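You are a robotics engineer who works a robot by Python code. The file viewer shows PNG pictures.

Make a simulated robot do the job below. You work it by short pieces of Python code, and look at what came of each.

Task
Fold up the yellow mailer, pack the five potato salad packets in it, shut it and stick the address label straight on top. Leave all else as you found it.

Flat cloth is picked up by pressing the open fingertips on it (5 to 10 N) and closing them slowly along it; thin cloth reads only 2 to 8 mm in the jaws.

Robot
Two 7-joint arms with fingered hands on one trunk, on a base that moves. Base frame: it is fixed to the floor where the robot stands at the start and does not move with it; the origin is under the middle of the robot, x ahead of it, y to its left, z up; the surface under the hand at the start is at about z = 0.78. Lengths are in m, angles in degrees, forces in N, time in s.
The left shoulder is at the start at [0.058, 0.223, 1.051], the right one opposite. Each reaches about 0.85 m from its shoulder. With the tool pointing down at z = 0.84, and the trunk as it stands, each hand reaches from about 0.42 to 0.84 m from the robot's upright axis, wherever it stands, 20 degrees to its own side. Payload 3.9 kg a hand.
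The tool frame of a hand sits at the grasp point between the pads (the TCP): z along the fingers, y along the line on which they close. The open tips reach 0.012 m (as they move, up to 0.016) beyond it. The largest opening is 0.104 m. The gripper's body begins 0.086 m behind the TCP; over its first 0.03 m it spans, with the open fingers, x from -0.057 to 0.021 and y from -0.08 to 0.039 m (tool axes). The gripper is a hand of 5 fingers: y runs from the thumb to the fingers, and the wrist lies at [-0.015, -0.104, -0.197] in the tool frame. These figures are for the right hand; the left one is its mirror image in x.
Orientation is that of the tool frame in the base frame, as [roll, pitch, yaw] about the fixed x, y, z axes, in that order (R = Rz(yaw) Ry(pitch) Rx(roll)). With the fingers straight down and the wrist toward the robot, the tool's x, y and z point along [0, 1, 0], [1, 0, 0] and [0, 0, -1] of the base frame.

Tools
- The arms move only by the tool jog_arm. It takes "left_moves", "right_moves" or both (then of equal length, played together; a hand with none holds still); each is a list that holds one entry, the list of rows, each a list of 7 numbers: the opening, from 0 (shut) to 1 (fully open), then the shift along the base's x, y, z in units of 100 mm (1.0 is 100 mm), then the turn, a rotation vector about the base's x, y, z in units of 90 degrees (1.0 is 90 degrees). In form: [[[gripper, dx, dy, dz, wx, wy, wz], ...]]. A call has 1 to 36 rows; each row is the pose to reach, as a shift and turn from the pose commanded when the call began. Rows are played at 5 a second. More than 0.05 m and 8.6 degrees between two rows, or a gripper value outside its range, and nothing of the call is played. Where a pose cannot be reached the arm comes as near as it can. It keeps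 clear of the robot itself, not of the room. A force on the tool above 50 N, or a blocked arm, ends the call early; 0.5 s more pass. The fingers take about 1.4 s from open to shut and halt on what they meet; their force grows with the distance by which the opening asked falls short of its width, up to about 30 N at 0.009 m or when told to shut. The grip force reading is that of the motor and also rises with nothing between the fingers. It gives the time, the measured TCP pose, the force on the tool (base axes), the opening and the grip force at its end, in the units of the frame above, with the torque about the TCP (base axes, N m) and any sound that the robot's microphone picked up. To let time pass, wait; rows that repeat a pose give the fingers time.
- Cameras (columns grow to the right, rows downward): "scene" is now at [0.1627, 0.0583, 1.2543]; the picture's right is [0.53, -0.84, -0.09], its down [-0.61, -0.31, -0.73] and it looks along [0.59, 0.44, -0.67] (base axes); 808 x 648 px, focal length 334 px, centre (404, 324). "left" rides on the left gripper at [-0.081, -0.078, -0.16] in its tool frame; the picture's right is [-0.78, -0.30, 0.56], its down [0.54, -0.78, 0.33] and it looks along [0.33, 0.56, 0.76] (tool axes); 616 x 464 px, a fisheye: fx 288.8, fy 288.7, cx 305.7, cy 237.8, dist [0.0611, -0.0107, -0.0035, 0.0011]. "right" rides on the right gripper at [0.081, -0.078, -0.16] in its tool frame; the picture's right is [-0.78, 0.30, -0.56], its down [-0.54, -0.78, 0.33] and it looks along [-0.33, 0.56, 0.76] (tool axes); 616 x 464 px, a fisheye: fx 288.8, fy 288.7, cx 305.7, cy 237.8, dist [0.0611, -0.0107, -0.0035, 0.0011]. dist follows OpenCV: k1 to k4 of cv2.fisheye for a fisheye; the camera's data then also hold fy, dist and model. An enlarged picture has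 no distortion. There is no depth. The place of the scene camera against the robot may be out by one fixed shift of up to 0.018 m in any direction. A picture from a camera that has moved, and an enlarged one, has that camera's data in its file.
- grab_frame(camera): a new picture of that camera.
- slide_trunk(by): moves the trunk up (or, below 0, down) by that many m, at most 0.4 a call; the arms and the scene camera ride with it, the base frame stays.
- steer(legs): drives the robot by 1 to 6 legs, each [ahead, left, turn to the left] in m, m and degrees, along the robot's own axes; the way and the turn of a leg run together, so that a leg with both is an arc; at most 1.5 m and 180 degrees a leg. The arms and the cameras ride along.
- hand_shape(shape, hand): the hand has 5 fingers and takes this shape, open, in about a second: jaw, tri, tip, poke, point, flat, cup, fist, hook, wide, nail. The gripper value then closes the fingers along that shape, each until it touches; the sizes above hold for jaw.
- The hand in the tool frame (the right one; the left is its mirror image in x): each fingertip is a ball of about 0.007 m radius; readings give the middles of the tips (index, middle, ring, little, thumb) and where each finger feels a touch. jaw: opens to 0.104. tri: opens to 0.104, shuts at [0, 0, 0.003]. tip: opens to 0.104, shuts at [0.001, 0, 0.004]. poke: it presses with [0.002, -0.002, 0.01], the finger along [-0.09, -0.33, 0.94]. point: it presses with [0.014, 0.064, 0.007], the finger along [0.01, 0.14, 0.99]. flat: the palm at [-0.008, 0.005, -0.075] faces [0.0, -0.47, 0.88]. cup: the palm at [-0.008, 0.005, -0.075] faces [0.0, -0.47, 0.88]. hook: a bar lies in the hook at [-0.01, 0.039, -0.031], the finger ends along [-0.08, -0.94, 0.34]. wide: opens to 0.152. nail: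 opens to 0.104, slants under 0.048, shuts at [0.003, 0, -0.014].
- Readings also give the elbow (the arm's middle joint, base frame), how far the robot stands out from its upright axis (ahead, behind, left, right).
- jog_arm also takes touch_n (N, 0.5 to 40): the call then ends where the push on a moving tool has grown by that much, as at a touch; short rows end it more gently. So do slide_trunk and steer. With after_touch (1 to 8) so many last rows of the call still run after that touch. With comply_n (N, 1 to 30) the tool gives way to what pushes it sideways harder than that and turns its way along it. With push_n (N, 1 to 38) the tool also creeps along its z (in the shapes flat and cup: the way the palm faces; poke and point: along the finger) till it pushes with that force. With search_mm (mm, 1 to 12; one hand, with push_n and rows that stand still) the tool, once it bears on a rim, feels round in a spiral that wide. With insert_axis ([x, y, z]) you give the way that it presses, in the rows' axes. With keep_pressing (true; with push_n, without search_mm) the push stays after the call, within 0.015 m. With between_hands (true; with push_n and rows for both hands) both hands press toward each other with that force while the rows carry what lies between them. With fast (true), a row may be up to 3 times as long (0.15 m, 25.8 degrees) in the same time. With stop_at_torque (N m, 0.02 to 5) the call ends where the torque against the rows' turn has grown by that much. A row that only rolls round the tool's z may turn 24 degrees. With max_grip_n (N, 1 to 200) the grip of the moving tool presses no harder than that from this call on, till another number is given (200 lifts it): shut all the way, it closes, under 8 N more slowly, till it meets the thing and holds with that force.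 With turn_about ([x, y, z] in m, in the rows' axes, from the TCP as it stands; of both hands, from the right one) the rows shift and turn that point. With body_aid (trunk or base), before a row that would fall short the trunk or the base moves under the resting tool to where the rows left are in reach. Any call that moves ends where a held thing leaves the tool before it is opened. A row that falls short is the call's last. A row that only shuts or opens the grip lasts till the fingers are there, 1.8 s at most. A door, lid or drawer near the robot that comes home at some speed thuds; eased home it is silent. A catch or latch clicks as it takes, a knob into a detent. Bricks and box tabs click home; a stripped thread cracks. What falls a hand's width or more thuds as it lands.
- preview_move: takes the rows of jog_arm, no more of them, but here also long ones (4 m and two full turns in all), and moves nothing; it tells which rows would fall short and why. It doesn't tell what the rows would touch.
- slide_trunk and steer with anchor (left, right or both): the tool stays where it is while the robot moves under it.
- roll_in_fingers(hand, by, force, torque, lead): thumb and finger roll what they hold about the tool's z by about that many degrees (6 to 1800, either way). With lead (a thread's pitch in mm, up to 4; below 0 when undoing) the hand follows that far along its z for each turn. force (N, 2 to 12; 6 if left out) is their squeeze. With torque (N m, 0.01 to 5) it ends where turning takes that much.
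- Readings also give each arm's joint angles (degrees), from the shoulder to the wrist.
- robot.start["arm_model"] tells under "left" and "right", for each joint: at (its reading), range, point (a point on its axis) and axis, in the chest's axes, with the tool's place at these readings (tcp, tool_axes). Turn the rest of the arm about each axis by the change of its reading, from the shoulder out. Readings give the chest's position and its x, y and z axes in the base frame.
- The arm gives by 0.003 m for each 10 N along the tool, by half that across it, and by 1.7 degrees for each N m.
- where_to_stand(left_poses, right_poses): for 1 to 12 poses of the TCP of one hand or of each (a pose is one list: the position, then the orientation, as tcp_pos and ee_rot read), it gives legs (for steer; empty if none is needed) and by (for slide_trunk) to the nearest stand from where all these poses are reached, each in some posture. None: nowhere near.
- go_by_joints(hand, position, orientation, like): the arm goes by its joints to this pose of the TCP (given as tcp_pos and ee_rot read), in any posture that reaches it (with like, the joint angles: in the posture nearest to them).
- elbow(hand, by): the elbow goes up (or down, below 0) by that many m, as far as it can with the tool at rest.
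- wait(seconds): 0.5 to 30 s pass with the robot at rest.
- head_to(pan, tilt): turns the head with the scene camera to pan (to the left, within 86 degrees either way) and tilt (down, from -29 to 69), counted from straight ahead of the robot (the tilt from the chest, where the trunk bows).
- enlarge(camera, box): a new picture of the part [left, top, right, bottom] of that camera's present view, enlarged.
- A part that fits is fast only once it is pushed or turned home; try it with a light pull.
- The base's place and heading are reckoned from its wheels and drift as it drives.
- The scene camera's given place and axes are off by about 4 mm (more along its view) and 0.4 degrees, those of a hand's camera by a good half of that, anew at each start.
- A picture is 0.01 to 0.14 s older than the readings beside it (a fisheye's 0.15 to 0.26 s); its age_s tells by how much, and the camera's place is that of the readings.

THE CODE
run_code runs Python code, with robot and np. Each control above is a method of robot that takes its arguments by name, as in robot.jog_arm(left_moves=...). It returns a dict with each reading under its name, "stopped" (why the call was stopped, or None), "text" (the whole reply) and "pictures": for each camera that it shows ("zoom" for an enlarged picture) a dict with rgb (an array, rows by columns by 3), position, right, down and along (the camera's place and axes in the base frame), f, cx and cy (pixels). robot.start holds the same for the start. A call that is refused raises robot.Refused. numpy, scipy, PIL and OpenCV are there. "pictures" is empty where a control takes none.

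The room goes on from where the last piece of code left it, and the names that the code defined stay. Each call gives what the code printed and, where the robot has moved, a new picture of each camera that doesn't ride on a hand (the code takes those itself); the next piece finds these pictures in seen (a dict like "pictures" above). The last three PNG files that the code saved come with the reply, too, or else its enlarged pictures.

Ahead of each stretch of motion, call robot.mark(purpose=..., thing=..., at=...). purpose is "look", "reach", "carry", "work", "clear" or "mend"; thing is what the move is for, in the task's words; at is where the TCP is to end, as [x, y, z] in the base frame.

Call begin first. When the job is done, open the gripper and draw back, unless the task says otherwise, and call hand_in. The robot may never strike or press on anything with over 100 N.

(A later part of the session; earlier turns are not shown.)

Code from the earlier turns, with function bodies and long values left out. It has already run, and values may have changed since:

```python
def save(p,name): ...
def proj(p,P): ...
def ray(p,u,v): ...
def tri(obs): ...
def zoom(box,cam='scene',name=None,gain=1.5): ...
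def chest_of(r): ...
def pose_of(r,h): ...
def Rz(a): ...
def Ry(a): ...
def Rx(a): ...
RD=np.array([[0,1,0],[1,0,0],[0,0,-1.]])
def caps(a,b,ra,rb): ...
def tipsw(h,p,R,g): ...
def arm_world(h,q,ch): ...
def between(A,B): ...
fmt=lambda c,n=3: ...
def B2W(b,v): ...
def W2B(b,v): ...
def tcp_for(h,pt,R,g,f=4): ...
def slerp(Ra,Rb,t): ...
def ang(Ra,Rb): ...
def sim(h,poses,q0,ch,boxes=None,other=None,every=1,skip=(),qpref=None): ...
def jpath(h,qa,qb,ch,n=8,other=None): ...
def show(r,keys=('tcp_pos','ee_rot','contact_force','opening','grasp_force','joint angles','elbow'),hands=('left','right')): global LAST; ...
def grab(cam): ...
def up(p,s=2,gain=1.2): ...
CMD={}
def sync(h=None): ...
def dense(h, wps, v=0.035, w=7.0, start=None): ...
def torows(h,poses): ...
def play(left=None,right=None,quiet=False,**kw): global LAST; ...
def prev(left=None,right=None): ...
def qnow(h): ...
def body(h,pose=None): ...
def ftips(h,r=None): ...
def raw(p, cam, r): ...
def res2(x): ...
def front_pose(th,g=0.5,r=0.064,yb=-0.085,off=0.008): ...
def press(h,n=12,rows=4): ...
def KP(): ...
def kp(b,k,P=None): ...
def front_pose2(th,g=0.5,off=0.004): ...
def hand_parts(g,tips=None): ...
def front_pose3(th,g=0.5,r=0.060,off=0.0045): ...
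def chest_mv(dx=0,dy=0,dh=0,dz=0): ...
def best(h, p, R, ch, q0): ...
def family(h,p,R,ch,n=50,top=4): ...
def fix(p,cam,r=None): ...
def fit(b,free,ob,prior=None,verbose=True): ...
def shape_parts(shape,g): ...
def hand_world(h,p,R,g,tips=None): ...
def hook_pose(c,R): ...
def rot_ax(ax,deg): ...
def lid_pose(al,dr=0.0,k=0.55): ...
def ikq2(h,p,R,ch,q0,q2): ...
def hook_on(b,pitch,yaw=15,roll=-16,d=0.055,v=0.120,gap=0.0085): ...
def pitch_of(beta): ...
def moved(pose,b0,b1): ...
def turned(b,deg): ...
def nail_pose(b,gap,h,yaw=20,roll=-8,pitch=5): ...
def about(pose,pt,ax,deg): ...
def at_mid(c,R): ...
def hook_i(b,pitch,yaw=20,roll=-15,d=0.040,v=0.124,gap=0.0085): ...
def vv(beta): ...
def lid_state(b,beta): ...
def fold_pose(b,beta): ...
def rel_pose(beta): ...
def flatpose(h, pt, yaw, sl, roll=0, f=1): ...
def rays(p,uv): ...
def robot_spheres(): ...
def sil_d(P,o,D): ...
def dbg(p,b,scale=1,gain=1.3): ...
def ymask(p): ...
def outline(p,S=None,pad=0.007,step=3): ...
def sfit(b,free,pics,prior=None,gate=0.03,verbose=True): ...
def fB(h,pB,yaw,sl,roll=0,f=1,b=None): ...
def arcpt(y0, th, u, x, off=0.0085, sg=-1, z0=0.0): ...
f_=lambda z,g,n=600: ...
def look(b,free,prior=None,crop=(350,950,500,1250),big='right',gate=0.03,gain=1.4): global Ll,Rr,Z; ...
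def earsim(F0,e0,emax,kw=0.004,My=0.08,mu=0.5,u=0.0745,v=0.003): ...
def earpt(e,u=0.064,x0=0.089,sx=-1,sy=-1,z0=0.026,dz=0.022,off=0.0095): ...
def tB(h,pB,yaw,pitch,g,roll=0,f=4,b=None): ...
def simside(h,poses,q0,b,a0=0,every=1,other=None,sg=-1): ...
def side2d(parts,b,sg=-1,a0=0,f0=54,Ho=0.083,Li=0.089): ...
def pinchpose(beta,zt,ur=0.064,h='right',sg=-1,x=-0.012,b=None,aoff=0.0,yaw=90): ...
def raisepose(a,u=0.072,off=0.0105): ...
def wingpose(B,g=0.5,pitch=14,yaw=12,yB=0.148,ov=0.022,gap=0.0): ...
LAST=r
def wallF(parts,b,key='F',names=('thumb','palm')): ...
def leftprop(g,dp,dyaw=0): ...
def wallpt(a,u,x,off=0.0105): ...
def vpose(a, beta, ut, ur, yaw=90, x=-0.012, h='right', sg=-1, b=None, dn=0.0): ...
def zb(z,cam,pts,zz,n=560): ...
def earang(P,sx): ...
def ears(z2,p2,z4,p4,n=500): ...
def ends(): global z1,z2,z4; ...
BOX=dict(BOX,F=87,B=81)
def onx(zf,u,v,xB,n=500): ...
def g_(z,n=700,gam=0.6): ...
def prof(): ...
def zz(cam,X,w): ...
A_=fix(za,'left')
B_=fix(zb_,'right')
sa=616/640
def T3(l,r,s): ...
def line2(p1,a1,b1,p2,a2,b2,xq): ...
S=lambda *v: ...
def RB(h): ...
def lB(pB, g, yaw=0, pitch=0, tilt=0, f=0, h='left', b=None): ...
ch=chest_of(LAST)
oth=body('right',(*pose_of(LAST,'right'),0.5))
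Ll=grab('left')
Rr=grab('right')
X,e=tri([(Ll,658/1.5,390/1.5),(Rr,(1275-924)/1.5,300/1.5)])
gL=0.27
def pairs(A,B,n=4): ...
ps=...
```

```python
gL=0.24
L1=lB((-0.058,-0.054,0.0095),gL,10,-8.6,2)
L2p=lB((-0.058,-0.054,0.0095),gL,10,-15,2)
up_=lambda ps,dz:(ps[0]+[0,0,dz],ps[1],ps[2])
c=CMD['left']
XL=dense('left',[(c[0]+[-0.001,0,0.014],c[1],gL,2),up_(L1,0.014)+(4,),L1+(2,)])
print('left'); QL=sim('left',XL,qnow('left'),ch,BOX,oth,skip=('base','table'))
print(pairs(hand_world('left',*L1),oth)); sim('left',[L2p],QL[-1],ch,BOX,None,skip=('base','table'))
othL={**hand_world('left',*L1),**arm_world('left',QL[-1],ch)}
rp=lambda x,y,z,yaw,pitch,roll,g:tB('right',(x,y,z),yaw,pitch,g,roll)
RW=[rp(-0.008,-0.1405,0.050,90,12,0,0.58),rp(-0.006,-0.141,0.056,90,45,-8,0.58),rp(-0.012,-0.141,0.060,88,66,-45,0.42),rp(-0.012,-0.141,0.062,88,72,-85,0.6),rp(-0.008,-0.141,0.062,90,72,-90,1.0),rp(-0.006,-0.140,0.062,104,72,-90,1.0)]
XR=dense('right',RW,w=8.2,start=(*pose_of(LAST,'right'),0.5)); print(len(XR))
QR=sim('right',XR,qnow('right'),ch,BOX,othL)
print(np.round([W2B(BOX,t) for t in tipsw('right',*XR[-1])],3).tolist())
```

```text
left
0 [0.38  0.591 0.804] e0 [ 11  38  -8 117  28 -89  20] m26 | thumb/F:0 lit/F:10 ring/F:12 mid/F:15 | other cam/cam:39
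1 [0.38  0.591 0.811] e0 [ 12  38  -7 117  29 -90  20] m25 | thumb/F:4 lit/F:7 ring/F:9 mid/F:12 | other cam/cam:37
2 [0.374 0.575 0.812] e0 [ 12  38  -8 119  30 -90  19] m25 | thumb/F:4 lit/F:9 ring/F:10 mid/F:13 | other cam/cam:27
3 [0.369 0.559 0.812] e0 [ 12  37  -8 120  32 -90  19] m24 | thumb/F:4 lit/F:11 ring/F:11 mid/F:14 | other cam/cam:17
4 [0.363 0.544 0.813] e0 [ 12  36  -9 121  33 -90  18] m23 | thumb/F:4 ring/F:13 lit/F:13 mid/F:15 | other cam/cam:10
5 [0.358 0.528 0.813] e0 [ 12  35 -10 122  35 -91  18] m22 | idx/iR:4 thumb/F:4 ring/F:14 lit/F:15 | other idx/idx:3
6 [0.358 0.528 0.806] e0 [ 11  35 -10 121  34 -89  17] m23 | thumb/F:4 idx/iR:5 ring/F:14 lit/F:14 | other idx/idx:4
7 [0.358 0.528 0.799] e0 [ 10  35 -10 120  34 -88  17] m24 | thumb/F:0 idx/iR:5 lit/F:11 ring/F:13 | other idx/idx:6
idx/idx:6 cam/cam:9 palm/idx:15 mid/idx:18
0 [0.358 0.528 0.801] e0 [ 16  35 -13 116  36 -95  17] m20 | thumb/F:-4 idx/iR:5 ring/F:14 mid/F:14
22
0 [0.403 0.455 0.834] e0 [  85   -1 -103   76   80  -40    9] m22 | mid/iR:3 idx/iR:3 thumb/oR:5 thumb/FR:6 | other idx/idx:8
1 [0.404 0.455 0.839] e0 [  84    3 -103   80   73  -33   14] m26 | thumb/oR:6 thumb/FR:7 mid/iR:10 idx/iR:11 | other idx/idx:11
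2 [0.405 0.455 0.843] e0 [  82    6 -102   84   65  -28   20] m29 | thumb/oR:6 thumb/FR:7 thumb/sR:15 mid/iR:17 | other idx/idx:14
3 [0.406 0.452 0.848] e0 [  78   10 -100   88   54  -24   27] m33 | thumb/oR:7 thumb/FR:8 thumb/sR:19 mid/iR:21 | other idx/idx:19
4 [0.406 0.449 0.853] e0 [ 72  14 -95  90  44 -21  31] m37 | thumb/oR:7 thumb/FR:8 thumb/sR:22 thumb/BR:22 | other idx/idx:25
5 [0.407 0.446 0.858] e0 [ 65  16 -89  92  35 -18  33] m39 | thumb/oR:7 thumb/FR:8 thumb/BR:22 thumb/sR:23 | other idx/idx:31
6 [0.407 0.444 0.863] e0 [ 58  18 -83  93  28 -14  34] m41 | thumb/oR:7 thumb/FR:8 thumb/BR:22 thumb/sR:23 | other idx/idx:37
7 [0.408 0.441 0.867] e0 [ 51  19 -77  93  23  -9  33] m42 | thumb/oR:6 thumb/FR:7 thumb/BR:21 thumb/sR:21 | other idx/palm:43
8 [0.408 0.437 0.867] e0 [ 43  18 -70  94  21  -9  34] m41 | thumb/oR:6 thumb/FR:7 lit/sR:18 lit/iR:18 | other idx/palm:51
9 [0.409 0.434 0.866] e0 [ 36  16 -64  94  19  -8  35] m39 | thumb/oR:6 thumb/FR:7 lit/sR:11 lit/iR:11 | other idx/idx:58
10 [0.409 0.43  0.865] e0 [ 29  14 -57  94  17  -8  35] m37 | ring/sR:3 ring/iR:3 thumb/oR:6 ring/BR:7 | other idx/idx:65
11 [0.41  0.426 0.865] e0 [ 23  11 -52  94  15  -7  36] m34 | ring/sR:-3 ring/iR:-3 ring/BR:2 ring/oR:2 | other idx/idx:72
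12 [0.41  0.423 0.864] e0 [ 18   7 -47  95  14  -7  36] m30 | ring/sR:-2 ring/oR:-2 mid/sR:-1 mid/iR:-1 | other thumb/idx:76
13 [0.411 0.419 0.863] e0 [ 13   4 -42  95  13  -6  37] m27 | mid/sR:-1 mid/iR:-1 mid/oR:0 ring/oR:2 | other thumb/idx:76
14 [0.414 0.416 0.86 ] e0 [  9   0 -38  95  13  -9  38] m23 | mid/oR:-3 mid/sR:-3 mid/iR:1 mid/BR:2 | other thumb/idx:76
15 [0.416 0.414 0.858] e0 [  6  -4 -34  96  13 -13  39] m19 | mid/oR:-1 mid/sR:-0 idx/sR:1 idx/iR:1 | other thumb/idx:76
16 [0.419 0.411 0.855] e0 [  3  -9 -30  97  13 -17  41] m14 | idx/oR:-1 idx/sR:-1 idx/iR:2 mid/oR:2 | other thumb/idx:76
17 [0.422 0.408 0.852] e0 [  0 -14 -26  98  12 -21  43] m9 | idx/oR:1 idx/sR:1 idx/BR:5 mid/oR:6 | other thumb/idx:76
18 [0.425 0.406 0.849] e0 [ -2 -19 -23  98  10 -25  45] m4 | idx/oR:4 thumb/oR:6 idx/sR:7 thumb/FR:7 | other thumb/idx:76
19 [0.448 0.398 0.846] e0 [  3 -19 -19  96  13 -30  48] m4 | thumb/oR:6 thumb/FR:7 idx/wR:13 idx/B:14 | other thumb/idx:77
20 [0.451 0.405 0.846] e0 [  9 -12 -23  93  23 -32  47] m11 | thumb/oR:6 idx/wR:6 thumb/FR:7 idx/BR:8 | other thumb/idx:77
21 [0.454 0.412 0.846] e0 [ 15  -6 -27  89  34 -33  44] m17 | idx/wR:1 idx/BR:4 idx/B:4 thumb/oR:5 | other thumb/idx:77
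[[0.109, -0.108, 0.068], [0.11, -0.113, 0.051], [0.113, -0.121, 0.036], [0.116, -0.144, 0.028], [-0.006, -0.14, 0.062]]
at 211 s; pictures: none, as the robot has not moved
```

```python
RW=[rp(-0.008,-0.140,0.050,90,12,0,0.58),rp(-0.008,-0.140,0.056,88,48,-6,0.60),rp(-0.014,-0.140,0.058,80,76,-35,0.55),rp(-0.014,-0.140,0.058,76,80,-72,0.7),rp(-0.010,-0.140,0.057,84,79,-88,1.0),rp(-0.006,-0.140,0.056,103,78,-88,1.0)]
XR=dense('right',RW,w=8.2,start=(*pose_of(LAST,'right'),0.5)); print(len(XR))
QR=sim('right',XR,qnow('right'),ch,BOX,othL,skip=(('thumb','oR'),('thumb','FR'),('thumb','BR')))
print(np.round([W2B(BOX,t) for t in tipsw('right',*XR[-1])],3).tolist())
```

```text
25
0 [0.403 0.455 0.834] e0 [  85   -1 -103   76   80  -40    9] m22 | mid/iR:3 idx/iR:3 ring/iR:7 thumb/sR:10 | other idx/idx:8
1 [0.404 0.455 0.839] e0 [  84    3 -103   80   74  -33   14] m26 | mid/iR:11 idx/iR:11 thumb/sR:13 ring/iR:14 | other idx/idx:11
2 [0.405 0.455 0.843] e0 [  82    6 -102   84   65  -28   20] m29 | thumb/sR:15 mid/iR:18 idx/iR:18 ring/iR:20 | other idx/idx:13
3 [0.405 0.453 0.849] e0 [ 78  10 -99  88  52 -24  28] m33 | thumb/sR:19 mid/iR:22 idx/iR:22 ring/iR:24 | other idx/idx:19
4 [0.406 0.45  0.854] e0 [ 71  14 -94  91  41 -21  32] m37 | thumb/sR:22 mid/iR:25 idx/iR:26 ring/iR:26 | other idx/idx:24
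5 [0.406 0.447 0.859] e0 [ 63  17 -87  93  31 -17  34] m40 | thumb/sR:23 mid/iR:28 ring/iR:28 lit/iR:29 | other idx/idx:30
6 [0.406 0.444 0.864] e0 [ 55  18 -80  94  24 -13  34] m41 | thumb/sR:22 thumb/iR:28 lit/sR:28 lit/iR:28 | other idx/idx:36
7 [0.406 0.442 0.87 ] e0 [ 47  18 -74  93  18  -7  33] m41 | thumb/sR:21 thumb/iR:26 lit/sR:30 lit/iR:30 | other idx/palm:42
8 [0.406 0.438 0.87 ] e0 [ 38  17 -67  93  15  -5  33] m40 | thumb/sR:22 ring/sR:24 ring/iR:24 lit/sR:25 | other idx/palm:50
9 [0.407 0.433 0.87 ] e0 [ 31  15 -60  93  13  -2  32] m38 | ring/sR:19 ring/iR:19 lit/sR:21 lit/iR:21 | other idx/palm:58
10 [0.407 0.429 0.87 ] e0 [ 24  12 -54  92  11   2  31] m35 | ring/sR:15 ring/iR:15 mid/sR:19 mid/iR:19 | other idx/palm:67
11 [0.407 0.425 0.87 ] e0 [ 18   8 -49  91  11   6  30] m31 | ring/sR:13 ring/iR:13 mid/sR:17 mid/iR:17 | other thumb/idx:75
12 [0.408 0.421 0.87 ] e0 [ 13   5 -45  90  11  10  29] m28 | ring/iR:14 ring/sR:14 ring/oR:16 mid/sR:16 | other thumb/idx:74
13 [0.408 0.417 0.871] e0 [  9   1 -41  88  11  14  29] m24 | ring/sR:17 ring/oR:17 mid/iR:18 mid/sR:18 | other thumb/idx:74
14 [0.411 0.413 0.868] e0 [  6  -2 -38  89  13  12  29] m21 | mid/sR:16 mid/iR:16 ring/oR:16 ring/sR:16 | other thumb/idx:74
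15 [0.414 0.41  0.864] e0 [  3  -6 -35  90  15  10  29] m17 | mid/oR:14 mid/sR:14 mid/iR:16 ring/oR:18 | other thumb/idx:74
16 [0.417 0.406 0.861] e0 [  0 -10 -31  90  17   7  30] m13 | mid/oR:15 mid/sR:15 mid/iR:18 mid/BR:19 | other thumb/idx:74
17 [0.42  0.403 0.858] e0 [ -3 -14 -28  91  18   4  30] m9 | mid/oR:18 mid/sR:18 idx/oR:19 idx/sR:19 | other thumb/idx:74
18 [0.423 0.399 0.855] e0 [ -6 -19 -24  92  19   1  30] m4 | thumb/sR:19 idx/oR:20 idx/sR:20 mid/oR:22 | other thumb/idx:74
19 [0.43  0.398 0.851] e0 [ -5 -20 -22  93  20  -5  32] m3 | idx/wR:11 idx/oR:18 idx/sR:18 thumb/sR:20 | other thumb/idx:74
20 [0.437 0.396 0.847] e0 [ -3 -21 -20  93  22 -11  34] m2 | idx/wR:8 idx/B:18 idx/BR:18 idx/oR:19 | other thumb/idx:75
21 [0.444 0.394 0.842] e0 [ -2 -22 -17  93  23 -18  36] m1 | idx/wR:18 lit/table:18 thumb/sR:20 idx/B:21 | other thumb/idx:75
22 [0.448 0.4   0.842] e0 [  3 -16 -20  91  29 -21  37] m7 | idx/B:12 idx/BR:12 idx/wR:14 mid/BR:15 | other thumb/idx:76
23 [0.451 0.406 0.842] e0 [  9 -10 -24  89  37 -23  37] m13 | idx/BR:7 idx/B:7 idx/wR:10 mid/BR:11 | other thumb/idx:76
24 [0.454 0.412 0.841] e0 [ 15  -4 -29  86  48 -23  36] m19 | idx/BR:5 idx/B:5 idx/wR:7 mid/BR:9 | other thumb/idx:77
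[[0.109, -0.11, 0.066], [0.11, -0.113, 0.049], [0.113, -0.12, 0.033], [0.116, -0.141, 0.022], [-0.006, -0.14, 0.056]]
at 211 s; pictures: none, as the robot has not moved
```

```python
prev(left=XL)
robot.mark(purpose='reach',thing='yellow mailer: base beside the right inner wall',at=[float(v) for v in L1[0]])
r=play(left=XL)
show(r)
b=look(BOX,None,crop=(350,950,500,1250),big='left')
```

```text
every row is in reach
  [left off target by 64.3 mm 10.8 deg -> resync]
t 212.3 stopped: stopped in row 4 (left hand): the held thing left the tool; the commanded pose is now the measured one
  left tcp_pos [0.3779, 0.5888, 0.8026] ee_rot [-171.1, -4.3, 89.1] contact [0.1, -1.0, -1.3] opening 0.0245 grasp_f 0.1 joint a [11.8, 37.8, -8.1, 117.1, 28.5, -89.8, 19.8] elbow [0.0435, 0.6934, 0.9021]
  > right_touch: [[0.0057, 0.0276, 0.0074], [-0.0118, 0.0312, 0.0104], -, -, [-0.001, -0.0251, 0.0017]]
  > left joints allow a turn about the tool's z of: [210.0, -50.0]
  > stopped in row 4 (left hand): the held thing left the tool; the commanded pose is now the measured one
t 212.3 stopped: stopped in row 4 (left hand): the held thing left the tool; the commanded pose is now the measured one
  left tcp_pos [0.3779, 0.5888, 0.8026] ee_rot [-171.1, -4.3, 89.1] contact [0.1, -1.0, -1.3] opening 0.0245 grasp_f 0.1 joint a [11.8, 37.8, -8.1, 117.1, 28.5, -89.8, 19.8] elbow [0.0435, 0.6934, 0.9021]
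  right tcp_pos [0.4057, 0.4524, 0.83] ee_rot [-173.3, -0.4, 161.7] contact [-2.1, -5.9, 1.6] opening 0.047 grasp_f 16.8 joint a [85.7, -4.0, -102.7, 71.0, 84.5, -46.0, 5.5] elbow [0.3027, 0.0925, 1.1099]
  > right_touch: [[0.0057, 0.0276, 0.0074], [-0.0118, 0.0312, 0.0104], -, -, [-0.001, -0.0251, 0.0017]]
  > left joints allow a turn about the tool's z of: [210.0, -50.0]
  > stopped in row 4 (left hand): the held thing left the tool; the commanded pose is now the measured one
left [[-0.06, 0.014, 0.012], [-0.065, 0.029, 0.014], [-0.069, 0.047, 0.018], [-0.069, 0.06, 0.031], [-0.101, 0.005, 0.02]]
right [[-0.014, -0.075, 0.04], [0.003, -0.073, 0.038], [0.019, -0.077, 0.044], [0.034, -0.072, 0.055], [-0.005, -0.136, 0.048]]
at 212 s; pictures: scene, a.png, b.png
```

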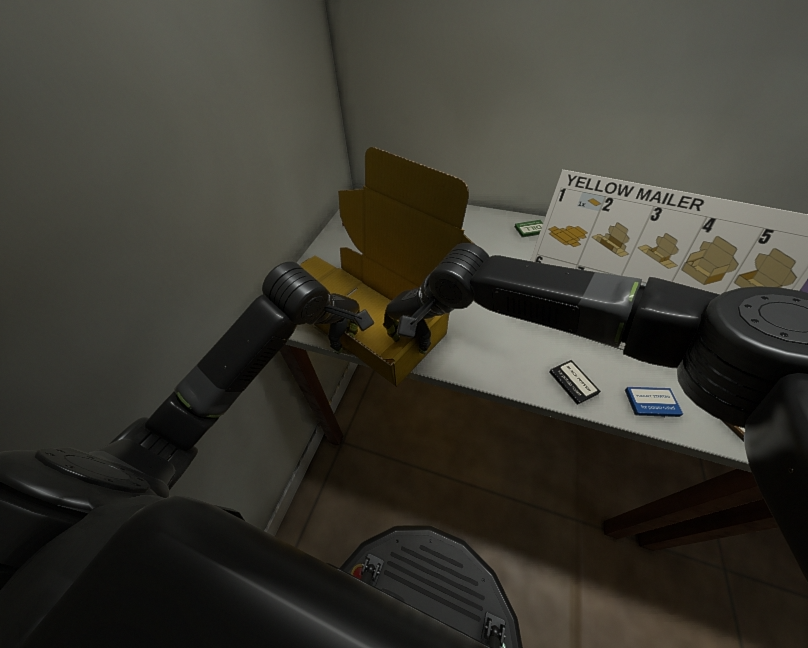

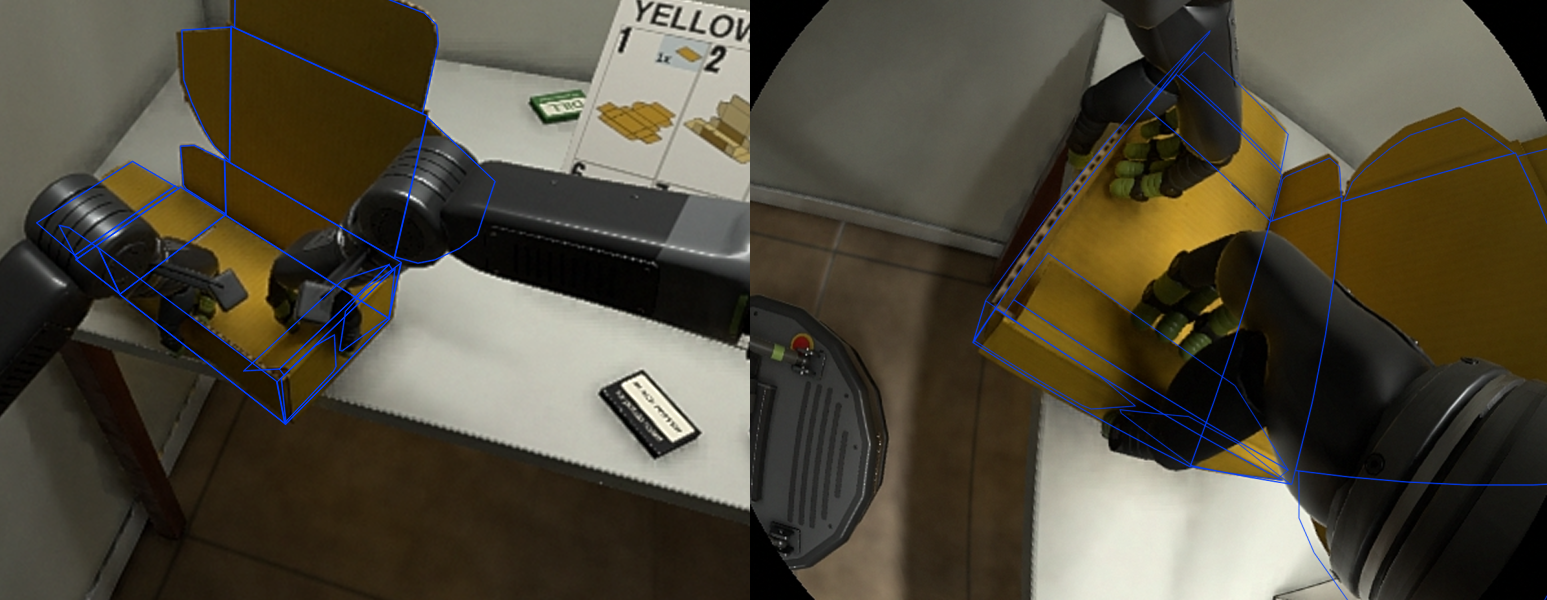

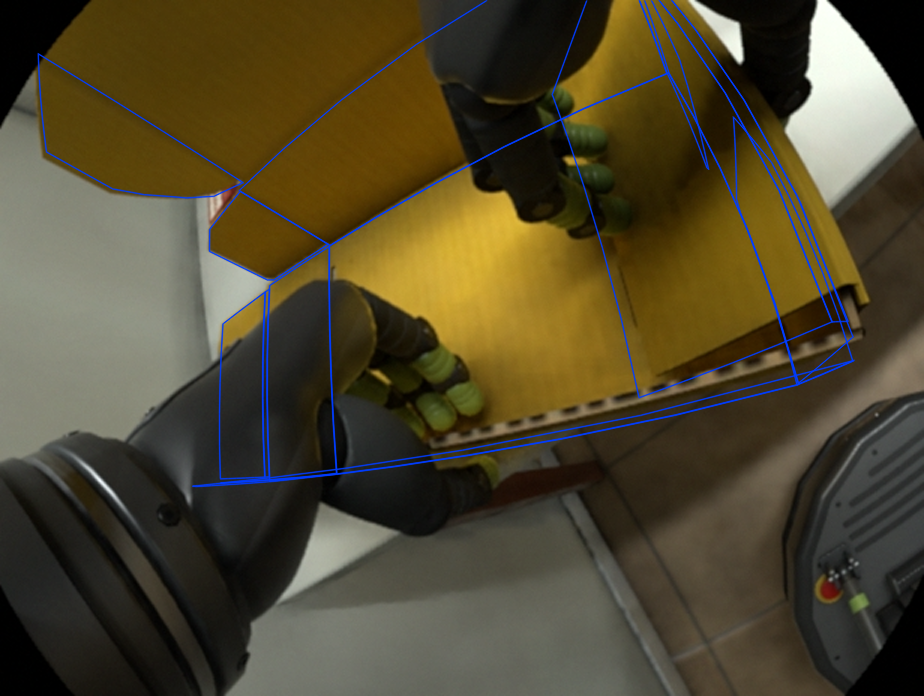

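```python
Xf=B2W(BOX,(-0.075,-0.121,0.083))
za=zz('left',Xf,34); zb_=zz('right',Xf,20); zc=zz('scene',Xf,12)
save(np.hstack([f_(za,2.2,640),f_(zb_,2.2,640),f_(zc,1.8,640)]),'a.png')
Z=grab('scene'); u,v=proj(Z,B2W(BOX,(0,0.05,0.05))[None])[0]
z=zoom([u-110,v-90,u+110,v+90],'scene'); save(g_(z,1000),'b.png')
print(LAST['text'])
```

```text
time: 212.3
left_tcp_pos: [0.3779, 0.5888, 0.8026]
left_ee_rot: [-171.1, -4.3, 89.1]
left_contact_force: [0.1, -1.0, -1.3]
left_moment: [0.02, 0.01, -0.05]
left_opening: 0.0245
left_grasp_force: 0.1
left_shape: jaw
left_fingertips: [[-0.0057, 0.0188, 0.0042], [0.0103, 0.0196, 0.0038], [0.0283, 0.0204, 0.0006], [0.0421, 0.0228, -0.0117], [-0.0003, -0.0228, 0.0033]]
left_joint angles: [11.8, 37.8, -8.1, 117.1, 28.5, -89.8, 19.8]
left_elbow: [0.0435, 0.6934, 0.9021]
right_tcp_pos: [0.4057, 0.4524, 0.83]
right_ee_rot: [-173.3, -0.4, 161.7]
right_contact_force: [-2.1, -5.9, 1.6]
right_moment: [0.12, -0.03, 0.04]
right_opening: 0.047
right_grasp_force: 16.8
right_shape: jaw
right_fingertips: [[0.0065, 0.0312, 0.0038], [-0.0109, 0.0329, 0.0047], [-0.0266, 0.0279, -0.0001], [-0.0418, 0.032, -0.012], [-0.0011, -0.0303, 0.0029]]
right_touch: [[0.0057, 0.0276, 0.0074], [-0.0118, 0.0312, 0.0104], -, -, [-0.001, -0.0251, 0.0017]]
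right_joint angles: [85.7, -4.0, -102.7, 71.0, 84.5, -46.0, 5.5]
right_elbow: [0.3027, 0.0925, 1.1099]
left joints allow a turn about the tool's z of: [210.0, -50.0]
trunk travel left (down, up): [-0.274, 0.118]
robot x, y, heading: [-0.043, 0.2703, -0.4]
stands out: [0.517, 0.382, 0.499, 0.28]
chest position: [-0.0568, 0.2741, 1.1599]
chest axes: [[0.9986, -0.0055, -0.052], [0.0055, 1.0, -0.0008], [0.052, 0.0006, 0.9986]]
head pan, tilt: [22.0, 48.0]
stopped in row 4 (left hand): the held thing left the tool; the commanded pose is now the measured one
at 212 s; pictures: a.png, b.png
```

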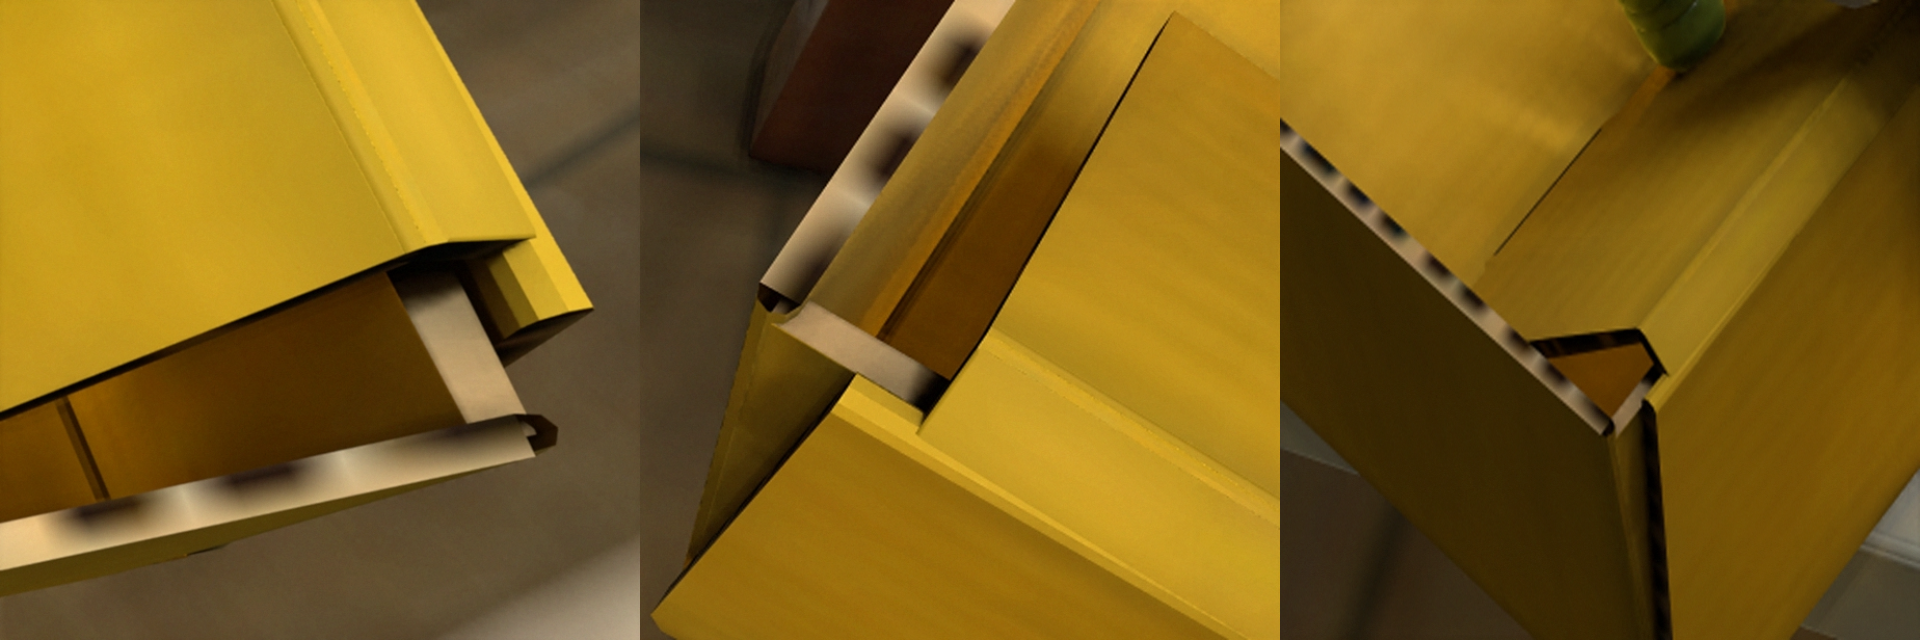

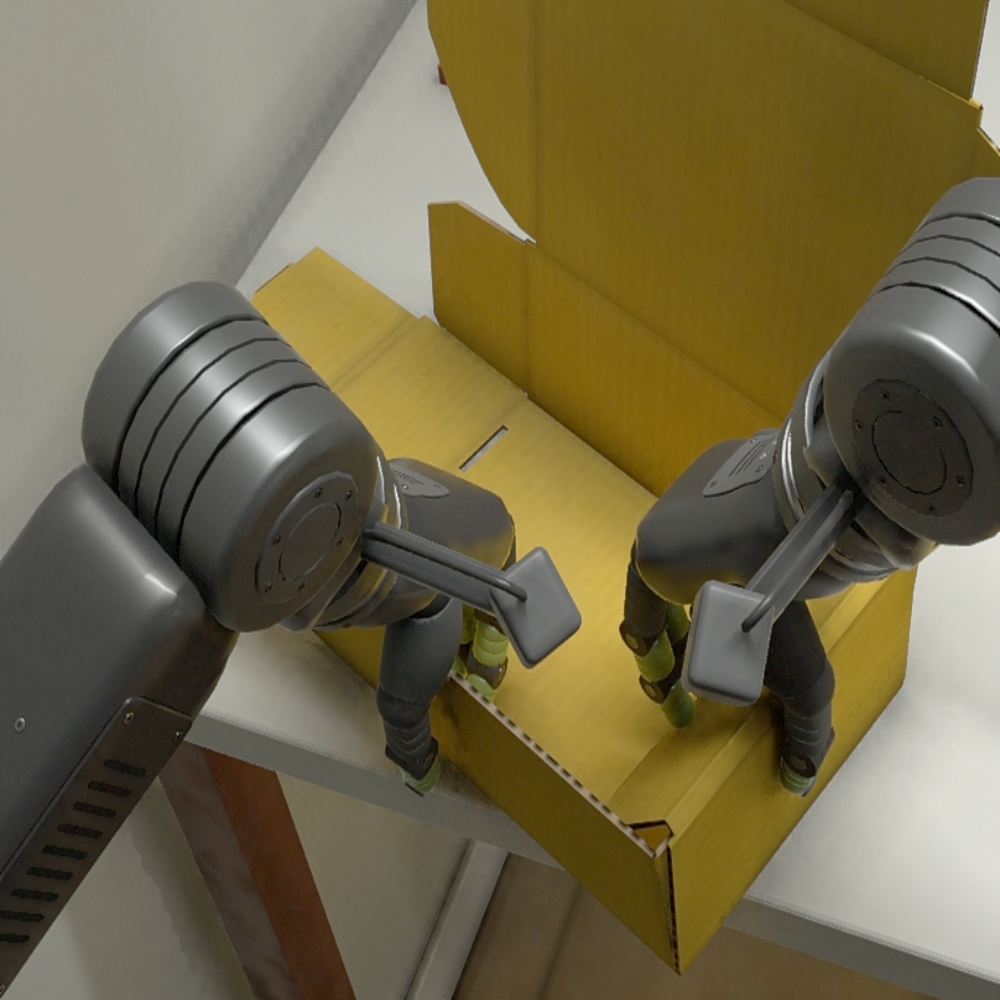

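```python
p_=B2W(BOX,(0.003,0.001,0)); BOX.update(x=p_[0],y=p_[1],yaw=-19.2,iR=98)
oth=body('right',(*pose_of(LAST,'right'),0.45))
L1=lB((-0.058,-0.059,0.0095),gL,10,-8.6,2)
XL=dense('left',[up_(L1,0.005)+(4,),up_(L1,-0.005)+(2,)])
QL=sim('left',XL,qnow('left'),chest_of(LAST),BOX,oth,skip=('base','table'))
robot.mark(purpose='reach',thing='yellow mailer: base beside the right inner wall',at=[float(v) for v in L1[0]])
r=play(left=XL,quiet=True)
show(r)
b=look(BOX,None,crop=(350,950,500,1250),big='left')
```

```text
0 [0.373 0.572 0.803] e0 [ 11  37  -9 118  30 -89  19] m26 | thumb/F:3 lit/F:7 ring/F:7 mid/F:10 | other cam/cam:28
1 [0.369 0.556 0.803] e0 [ 11  36  -9 119  31 -90  19] m25 | thumb/F:3 lit/F:9 ring/F:9 mid/F:11 | other cam/cam:18
2 [0.364 0.539 0.804] e0 [ 11  35 -10 120  32 -90  19] m24 | thumb/F:3 ring/F:11 lit/F:12 mid/F:13 | other cam/cam:10
3 [0.359 0.522 0.804] e0 [ 11  35 -11 121  33 -89  18] m23 | thumb/F:2 idx/iR:6 lit/F:14 ring/F:14 | other cam/cam:2
4 [0.359 0.522 0.799] e0 [ 11  34 -11 121  33 -89  18] m23 | thumb/F:0 idx/iR:7 lit/F:11 ring/F:13 | other cam/cam:5
5 [0.359 0.522 0.794] e0 [ 10  34 -11 120  32 -88  18] m24 | thumb/F:-3 idx/iR:6 lit/F:8 palm/F:10 | other idx/idx:6
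t 214.1 stopped: None
  left tcp_pos [0.3601, 0.5217, 0.7986] ee_rot [-171.4, 2.0, 80.8] contact [-2.6, 1.2, 9.2] opening 0.0245 grasp_f 0.1 joint a [10.8, 34.4, -11.2, 120.6, 32.5, -88.5, 18.2] elbow [0.0421, 0.6799, 0.891]
  right tcp_pos [0.4046, 0.4495, 0.8301] ee_rot [-173.3, -0.1, 161.5] contact [-0.3, -10.7, 4.0] opening 0.039 grasp_f 29.7 joint a [85.7, -3.8, -102.8, 71.1, 84.4, -45.9, 5.6] elbow [0.301, 0.0901, 1.1117]
  > left_touch: [-, -, -, -, [-0.0095, -0.0246, -0.0614]]
  > right_touch: [[0.0074, 0.0258, 0.0085], [-0.0119, 0.0279, 0.0108], -, -, [-0.0016, -0.0213, 0.0023]]
  > left joints allow a turn about the tool's z of: [180.0, -50.0]
left [[-0.058, -0.059, 0.009], [-0.06, -0.043, 0.009], [-0.062, -0.025, 0.011], [-0.06, -0.01, 0.022], [-0.097, -0.059, 0.016]]
right [[-0.017, -0.083, 0.04], [-0.001, -0.08, 0.041], [0.016, -0.082, 0.044], [0.031, -0.076, 0.055], [-0.009, -0.137, 0.048]]
at 214 s; pictures: scene, a.png, b.png
```

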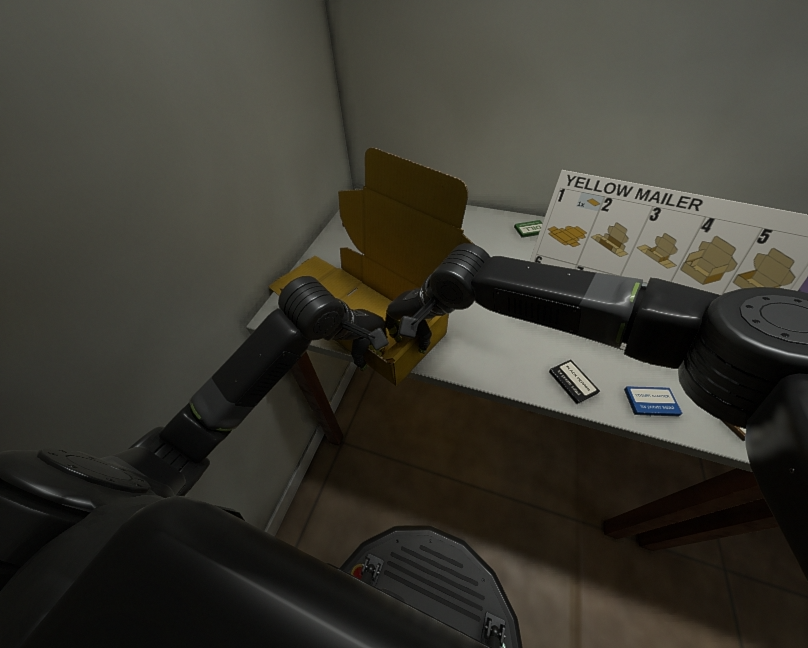

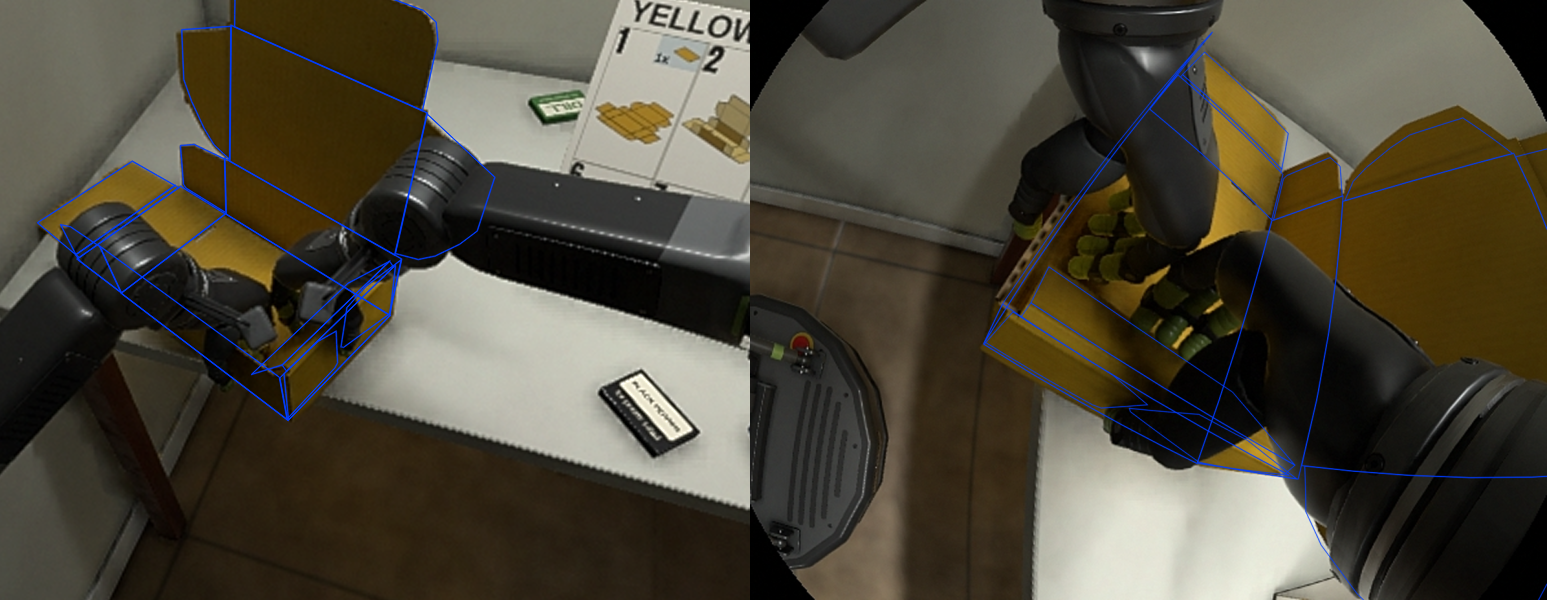

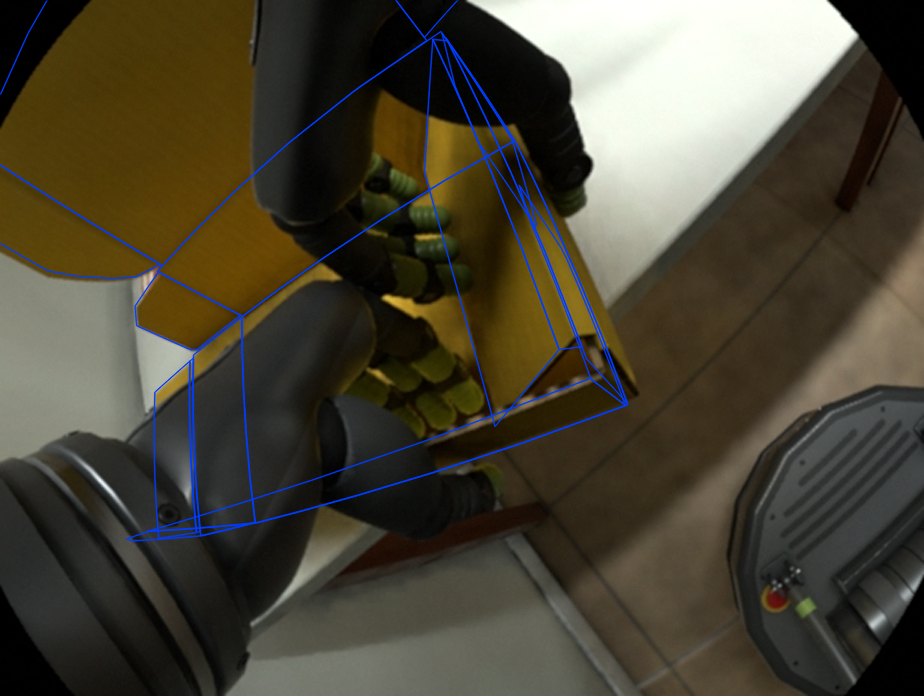

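```python
za=zz('left',B2W(BOX,(-0.078,-0.112,0.075)),40); zb_=zz('left',B2W(BOX,(0.08,-0.118,0.075)),36); zc=zz('right',B2W(BOX,(-0.078,-0.112,0.07)),36)
save(np.hstack([f_(za,2.5,640),f_(zb_,2.5,640),f_(zc,2.2,640)]),'a.png')
print(LAST['text'])
```

```text
time: 214.1
left_tcp_pos: [0.3601, 0.5217, 0.7986]
left_ee_rot: [-171.4, 2.0, 80.8]
left_contact_force: [-2.6, 1.2, 9.2]
left_moment: [-0.16, -0.05, -0.05]
left_opening: 0.0245
left_grasp_force: 0.1
left_shape: jaw
left_fingertips: [[-0.0057, 0.0188, 0.0042], [0.0103, 0.0196, 0.0038], [0.0283, 0.0204, 0.0006], [0.0421, 0.0228, -0.0117], [0.0005, -0.021, 0.0029]]
left_touch: [-, -, -, -, [-0.0095, -0.0246, -0.0614]]
left_joint angles: [10.8, 34.4, -11.2, 120.6, 32.5, -88.5, 18.2]
left_elbow: [0.0421, 0.6799, 0.891]
right_tcp_pos: [0.4046, 0.4495, 0.8301]
right_ee_rot: [-173.3, -0.1, 161.5]
right_contact_force: [-0.3, -10.7, 4.0]
right_moment: [0.22, -0.07, -0.02]
right_opening: 0.039
right_grasp_force: 29.7
right_shape: jaw
right_fingertips: [[0.0058, 0.0274, 0.0037], [-0.0105, 0.0303, 0.0023], [-0.0266, 0.0279, -0.0001], [-0.0418, 0.032, -0.012], [-0.0011, -0.027, 0.0026]]
right_touch: [[0.0074, 0.0258, 0.0085], [-0.0119, 0.0279, 0.0108], -, -, [-0.0016, -0.0213, 0.0023]]
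right_joint angles: [85.7, -3.8, -102.8, 71.1, 84.4, -45.9, 5.6]
right_elbow: [0.301, 0.0901, 1.1117]
left joints allow a turn about the tool's z of: [180.0, -50.0]
trunk travel left (down, up): [-0.274, 0.118]
robot x, y, heading: [-0.0431, 0.2704, -0.4]
stands out: [0.517, 0.383, 0.481, 0.281]
chest position: [-0.0586, 0.2721, 1.1594]
chest axes: [[0.9987, -0.0052, -0.0504], [0.0052, 1.0, 0.0004], [0.0504, -0.0006, 0.9987]]
head pan, tilt: [22.0, 48.0]
at 214 s; pictures: a.png
```

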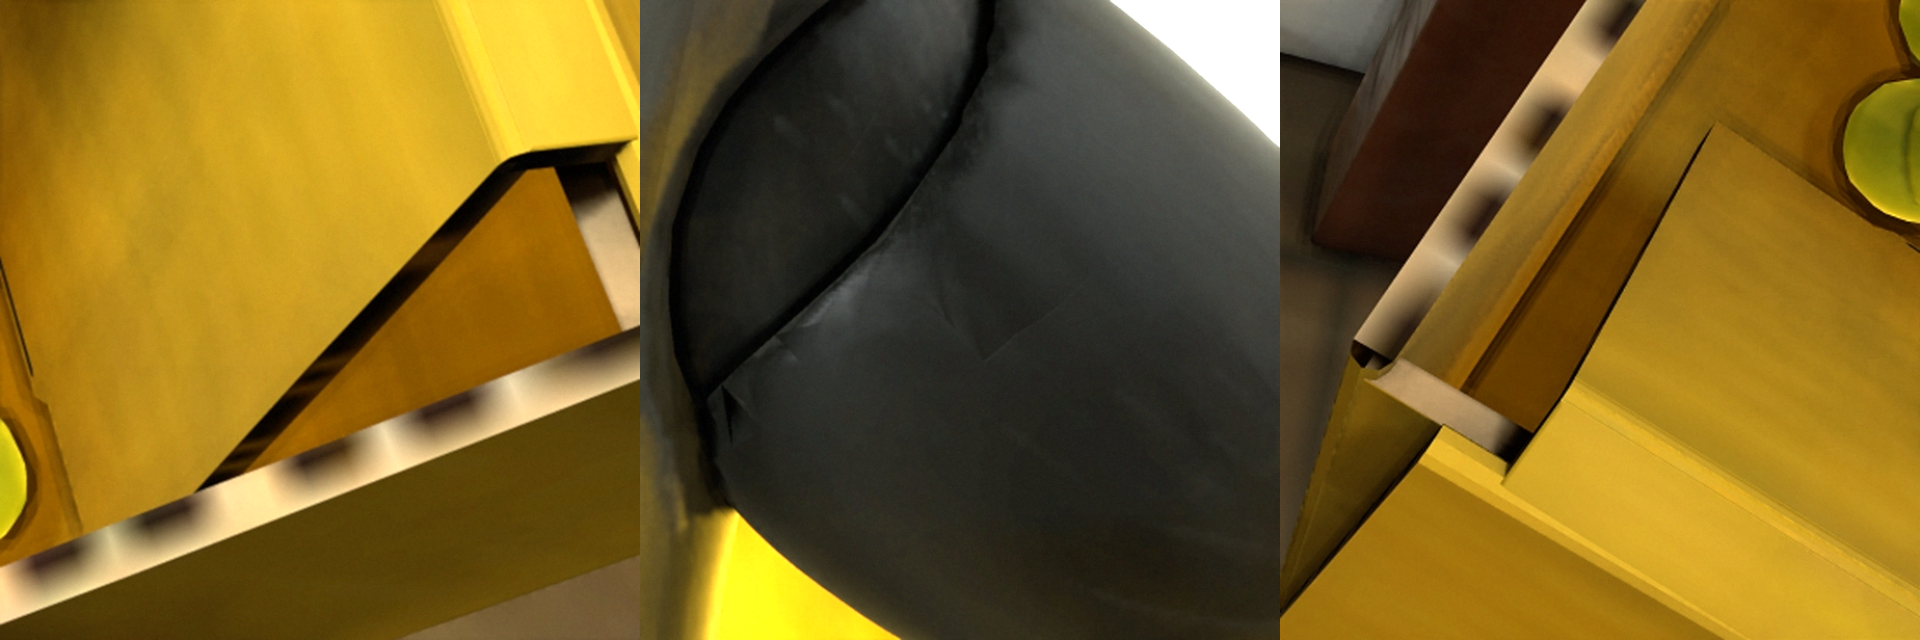

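```python
A_=fix(za,'left')
def onxB(p,u,v,x):
    d=ray(p,u,v); ex=B2W(BOX,(1,0,0))-B2W(BOX,(0,0,0)); t=(ex@B2W(BOX,(x,0,0))-ex@p['position'])/(ex@d); return W2B(BOX,p['position']+t*d)
print(np.round(W2B(BOX,A_['position']),3))
for x in (-0.078,-0.074):
    P=[onxB(A_,u*sa,v*sa,x) for u,v in [(624,143),(515,156),(497,166),(195,490),(625,157),(528,167),(240,472)]]
    print(np.round(np.array(P)*1000,1).tolist())
    a=lambda p,q:np.degrees(np.arctan2(q[2]-p[2],q[1]-p[1]))
    print('spine top',a(P[0],P[1]),'spine under',a(P[4],P[5]),'inner',a(P[2],P[3]),a(P[5],P[6]))
```

```text
[-0.115 -0.139  0.188]
[[-78.0, -131.0, 82.3], [-78.0, -126.5, 86.4], [-78.0, -125.6, 86.1], [-78.0, -95.3, 51.3], [-78.0, -130.6, 80.4], [-78.0, -126.7, 84.4], [-78.0, -98.7, 51.5]]
spine top 42.90937458011598 spine under 45.0549931213086 inner -49.07445494692085 -49.61072122709444
[[-74.0, -130.1, 71.1], [-74.0, -125.2, 75.6], [-74.0, -124.1, 75.3], [-74.0, -90.6, 36.7], [-74.0, -129.7, 68.9], [-74.0, -125.3, 73.3], [-74.0, -94.3, 36.9]]
spine top 42.90937458011572 spine under 45.05499312130979 inner -49.074454946920916 -49.61072122709454
at 214 s; pictures: none, as the robot has not moved
```

```python
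BOX.update(iR=90)
RW=[rp(-0.009,-0.143,0.049,91,-5,0,0.52)+(2,),rp(-0.008,-0.141,0.051,90,14,0,0.60),rp(-0.008,-0.141,0.056,88,48,-6,0.60),rp(-0.014,-0.141,0.058,80,76,-35,0.55),rp(-0.014,-0.141,0.058,76,80,-72,0.7),rp(-0.008,-0.141,0.057,84,79,-88,1.0),rp(-0.004,-0.140,0.056,103,78,-88,1.0)]
XR=dense('right',RW,w=8.2); print(len(XR))
L2p=up_(lB((-0.058,-0.059,0.0095),gL,10,-11.5,2),-0.005)
XL=dense('left',[CMD['left']+(6,),L2p+(3,)])
othL=body('left',(*pose_of(LAST,'left'),gL))
QR=sim('right',XR,qnow('right'),chest_of(LAST),BOX,othL,every=2,skip=(('thumb','oR'),('thumb','FR'),('thumb','BR')))
prev(right=XR)
```

```text
27
0 [0.404 0.453 0.831] e0 [  85   -4 -103   70   84  -45    5] m19 | idx/iR:-7 mid/iR:-7 ring/iR:-6 lit/iR:6 | other idx/idx:4
2 [0.407 0.452 0.836] e0 [  85    0 -103   76   79  -38    9] m23 | mid/iR:2 idx/iR:3 ring/iR:6 thumb/sR:13 | other idx/idx:8
4 [0.409 0.455 0.846] e0 [  81    7 -102   84   65  -26   18] m30 | thumb/sR:16 mid/iR:19 idx/iR:19 thumb/iR:22 | other idx/idx:12
6 [0.409 0.449 0.855] e0 [ 70  14 -93  90  43 -19  29] m37 | thumb/sR:22 mid/iR:25 idx/iR:27 ring/iR:27 | other idx/idx:22
8 [0.409 0.443 0.865] e0 [ 55  18 -80  92  28 -11  30] m41 | thumb/sR:23 lit/sR:28 lit/iR:28 thumb/iR:29 | other idx/idx:34
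10 [0.41  0.436 0.87 ] e0 [ 40  17 -67  92  20  -3  29] m40 | thumb/sR:22 ring/sR:24 ring/iR:24 lit/sR:25 | other idx/palm:47
12 [0.411 0.428 0.87 ] e0 [ 26  12 -55  91  17   3  27] m35 | ring/sR:15 ring/iR:15 mid/sR:19 mid/iR:19 | other idx/palm:64
14 [0.412 0.419 0.87 ] e0 [ 15   6 -46  89  17  10  25] m29 | ring/sR:15 ring/iR:15 mid/sR:16 mid/iR:16 | other thumb/idx:70
16 [0.415 0.412 0.868] e0 [  8  -1 -39  88  20  13  25] m22 | mid/sR:16 mid/iR:17 ring/oR:17 ring/sR:17 | other thumb/idx:70
18 [0.421 0.405 0.861] e0 [  2  -9 -32  90  23   7  25] m14 | mid/oR:16 mid/sR:16 mid/iR:19 mid/BR:20 | other thumb/idx:70
20 [0.427 0.398 0.855] e0 [ -4 -19 -24  91  25   0  25] m4 | thumb/sR:20 idx/oR:21 idx/sR:21 idx/wR:23 | other thumb/idx:70
22 [0.443 0.394 0.847] e0 [ -2 -22 -18  92  27 -12  28] m1 | idx/wR:9 idx/B:19 idx/BR:19 idx/oR:21 | other thumb/idx:71
24 [0.454 0.398 0.842] e0 [  4 -17 -19  90  32 -21  34] m6 | idx/BR:14 idx/B:14 idx/wR:15 mid/BR:18 | other thumb/idx:72
26 [0.46  0.411 0.841] e0 [ 16  -5 -28  84  51 -24  32] m18 | idx/BR:7 idx/B:7 idx/wR:8 idx/lid:11 | other thumb/idx:72
every row is in reach
at 214 s; pictures: scene
```

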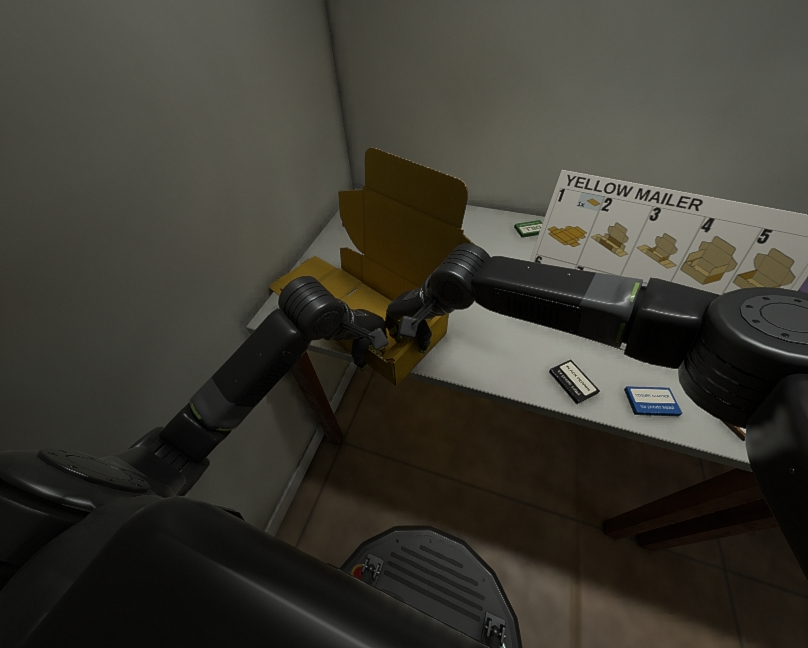

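```python
robot.mark(purpose='mend',thing='yellow mailer: leaning back wall',at=[float(v) for v in XR[-1][0]])
r=play(left=XL,right=XR,quiet=True)
show(r)
b=look(BOX,None,crop=(350,950,500,1250),big='left')
za=zz('left',B2W(BOX,(-0.078,-0.112,0.075)),40); zb_=zz('left',B2W(BOX,(0.08,-0.118,0.075)),30); zc=zz('right',B2W(BOX,(0.08,-0.115,0.08)),40)
save(np.hstack([f_(za,2.2,640),f_(zb_,2.2,640),f_(zc,2.2,640)]),'c.png')
```

```text
t 222.2 stopped: None
  left tcp_pos [0.3625, 0.5229, 0.7982] ee_rot [-168.8, 2.0, 80.9] contact [0.0, 0.4, 6.4] opening 0.0237 grasp_f 0.0 joint a [13.2, 34.1, -12.2, 118.9, 33.4, -91.4, 18.4] elbow [0.0518, 0.6763, 0.8933]
  right tcp_pos [0.4627, 0.4072, 0.8394] ee_rot [174.1, -77.7, 90.3] contact [0.4, -0.4, 0.2] opening 0.101 grasp_f 0.1 joint a [40.7, 17.6, -71.1, 84.8, 145.5, 14.3, -20.8] elbow [0.1807, -0.0319, 0.9088]
  > left_touch: [[-0.0051, 0.0192, 0.0119], -, -, -, [-0.009, -0.0211, -0.0637]]
  > left joints allow a turn about the tool's z of: [200.0, -40.0]
  > right joints allow a turn about the tool's z of: [20.0, -90.0]
left [[-0.056, -0.057, 0.008], [-0.059, -0.041, 0.007], [-0.06, -0.023, 0.01], [-0.058, -0.008, 0.021], [-0.096, -0.058, 0.016]]
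right [[0.111, -0.113, 0.062], [0.115, -0.114, 0.046], [0.118, -0.122, 0.03], [0.12, -0.144, 0.019], [0.0, -0.143, 0.054]]
at 222 s; pictures: scene, a.png, b.png, c.png
```

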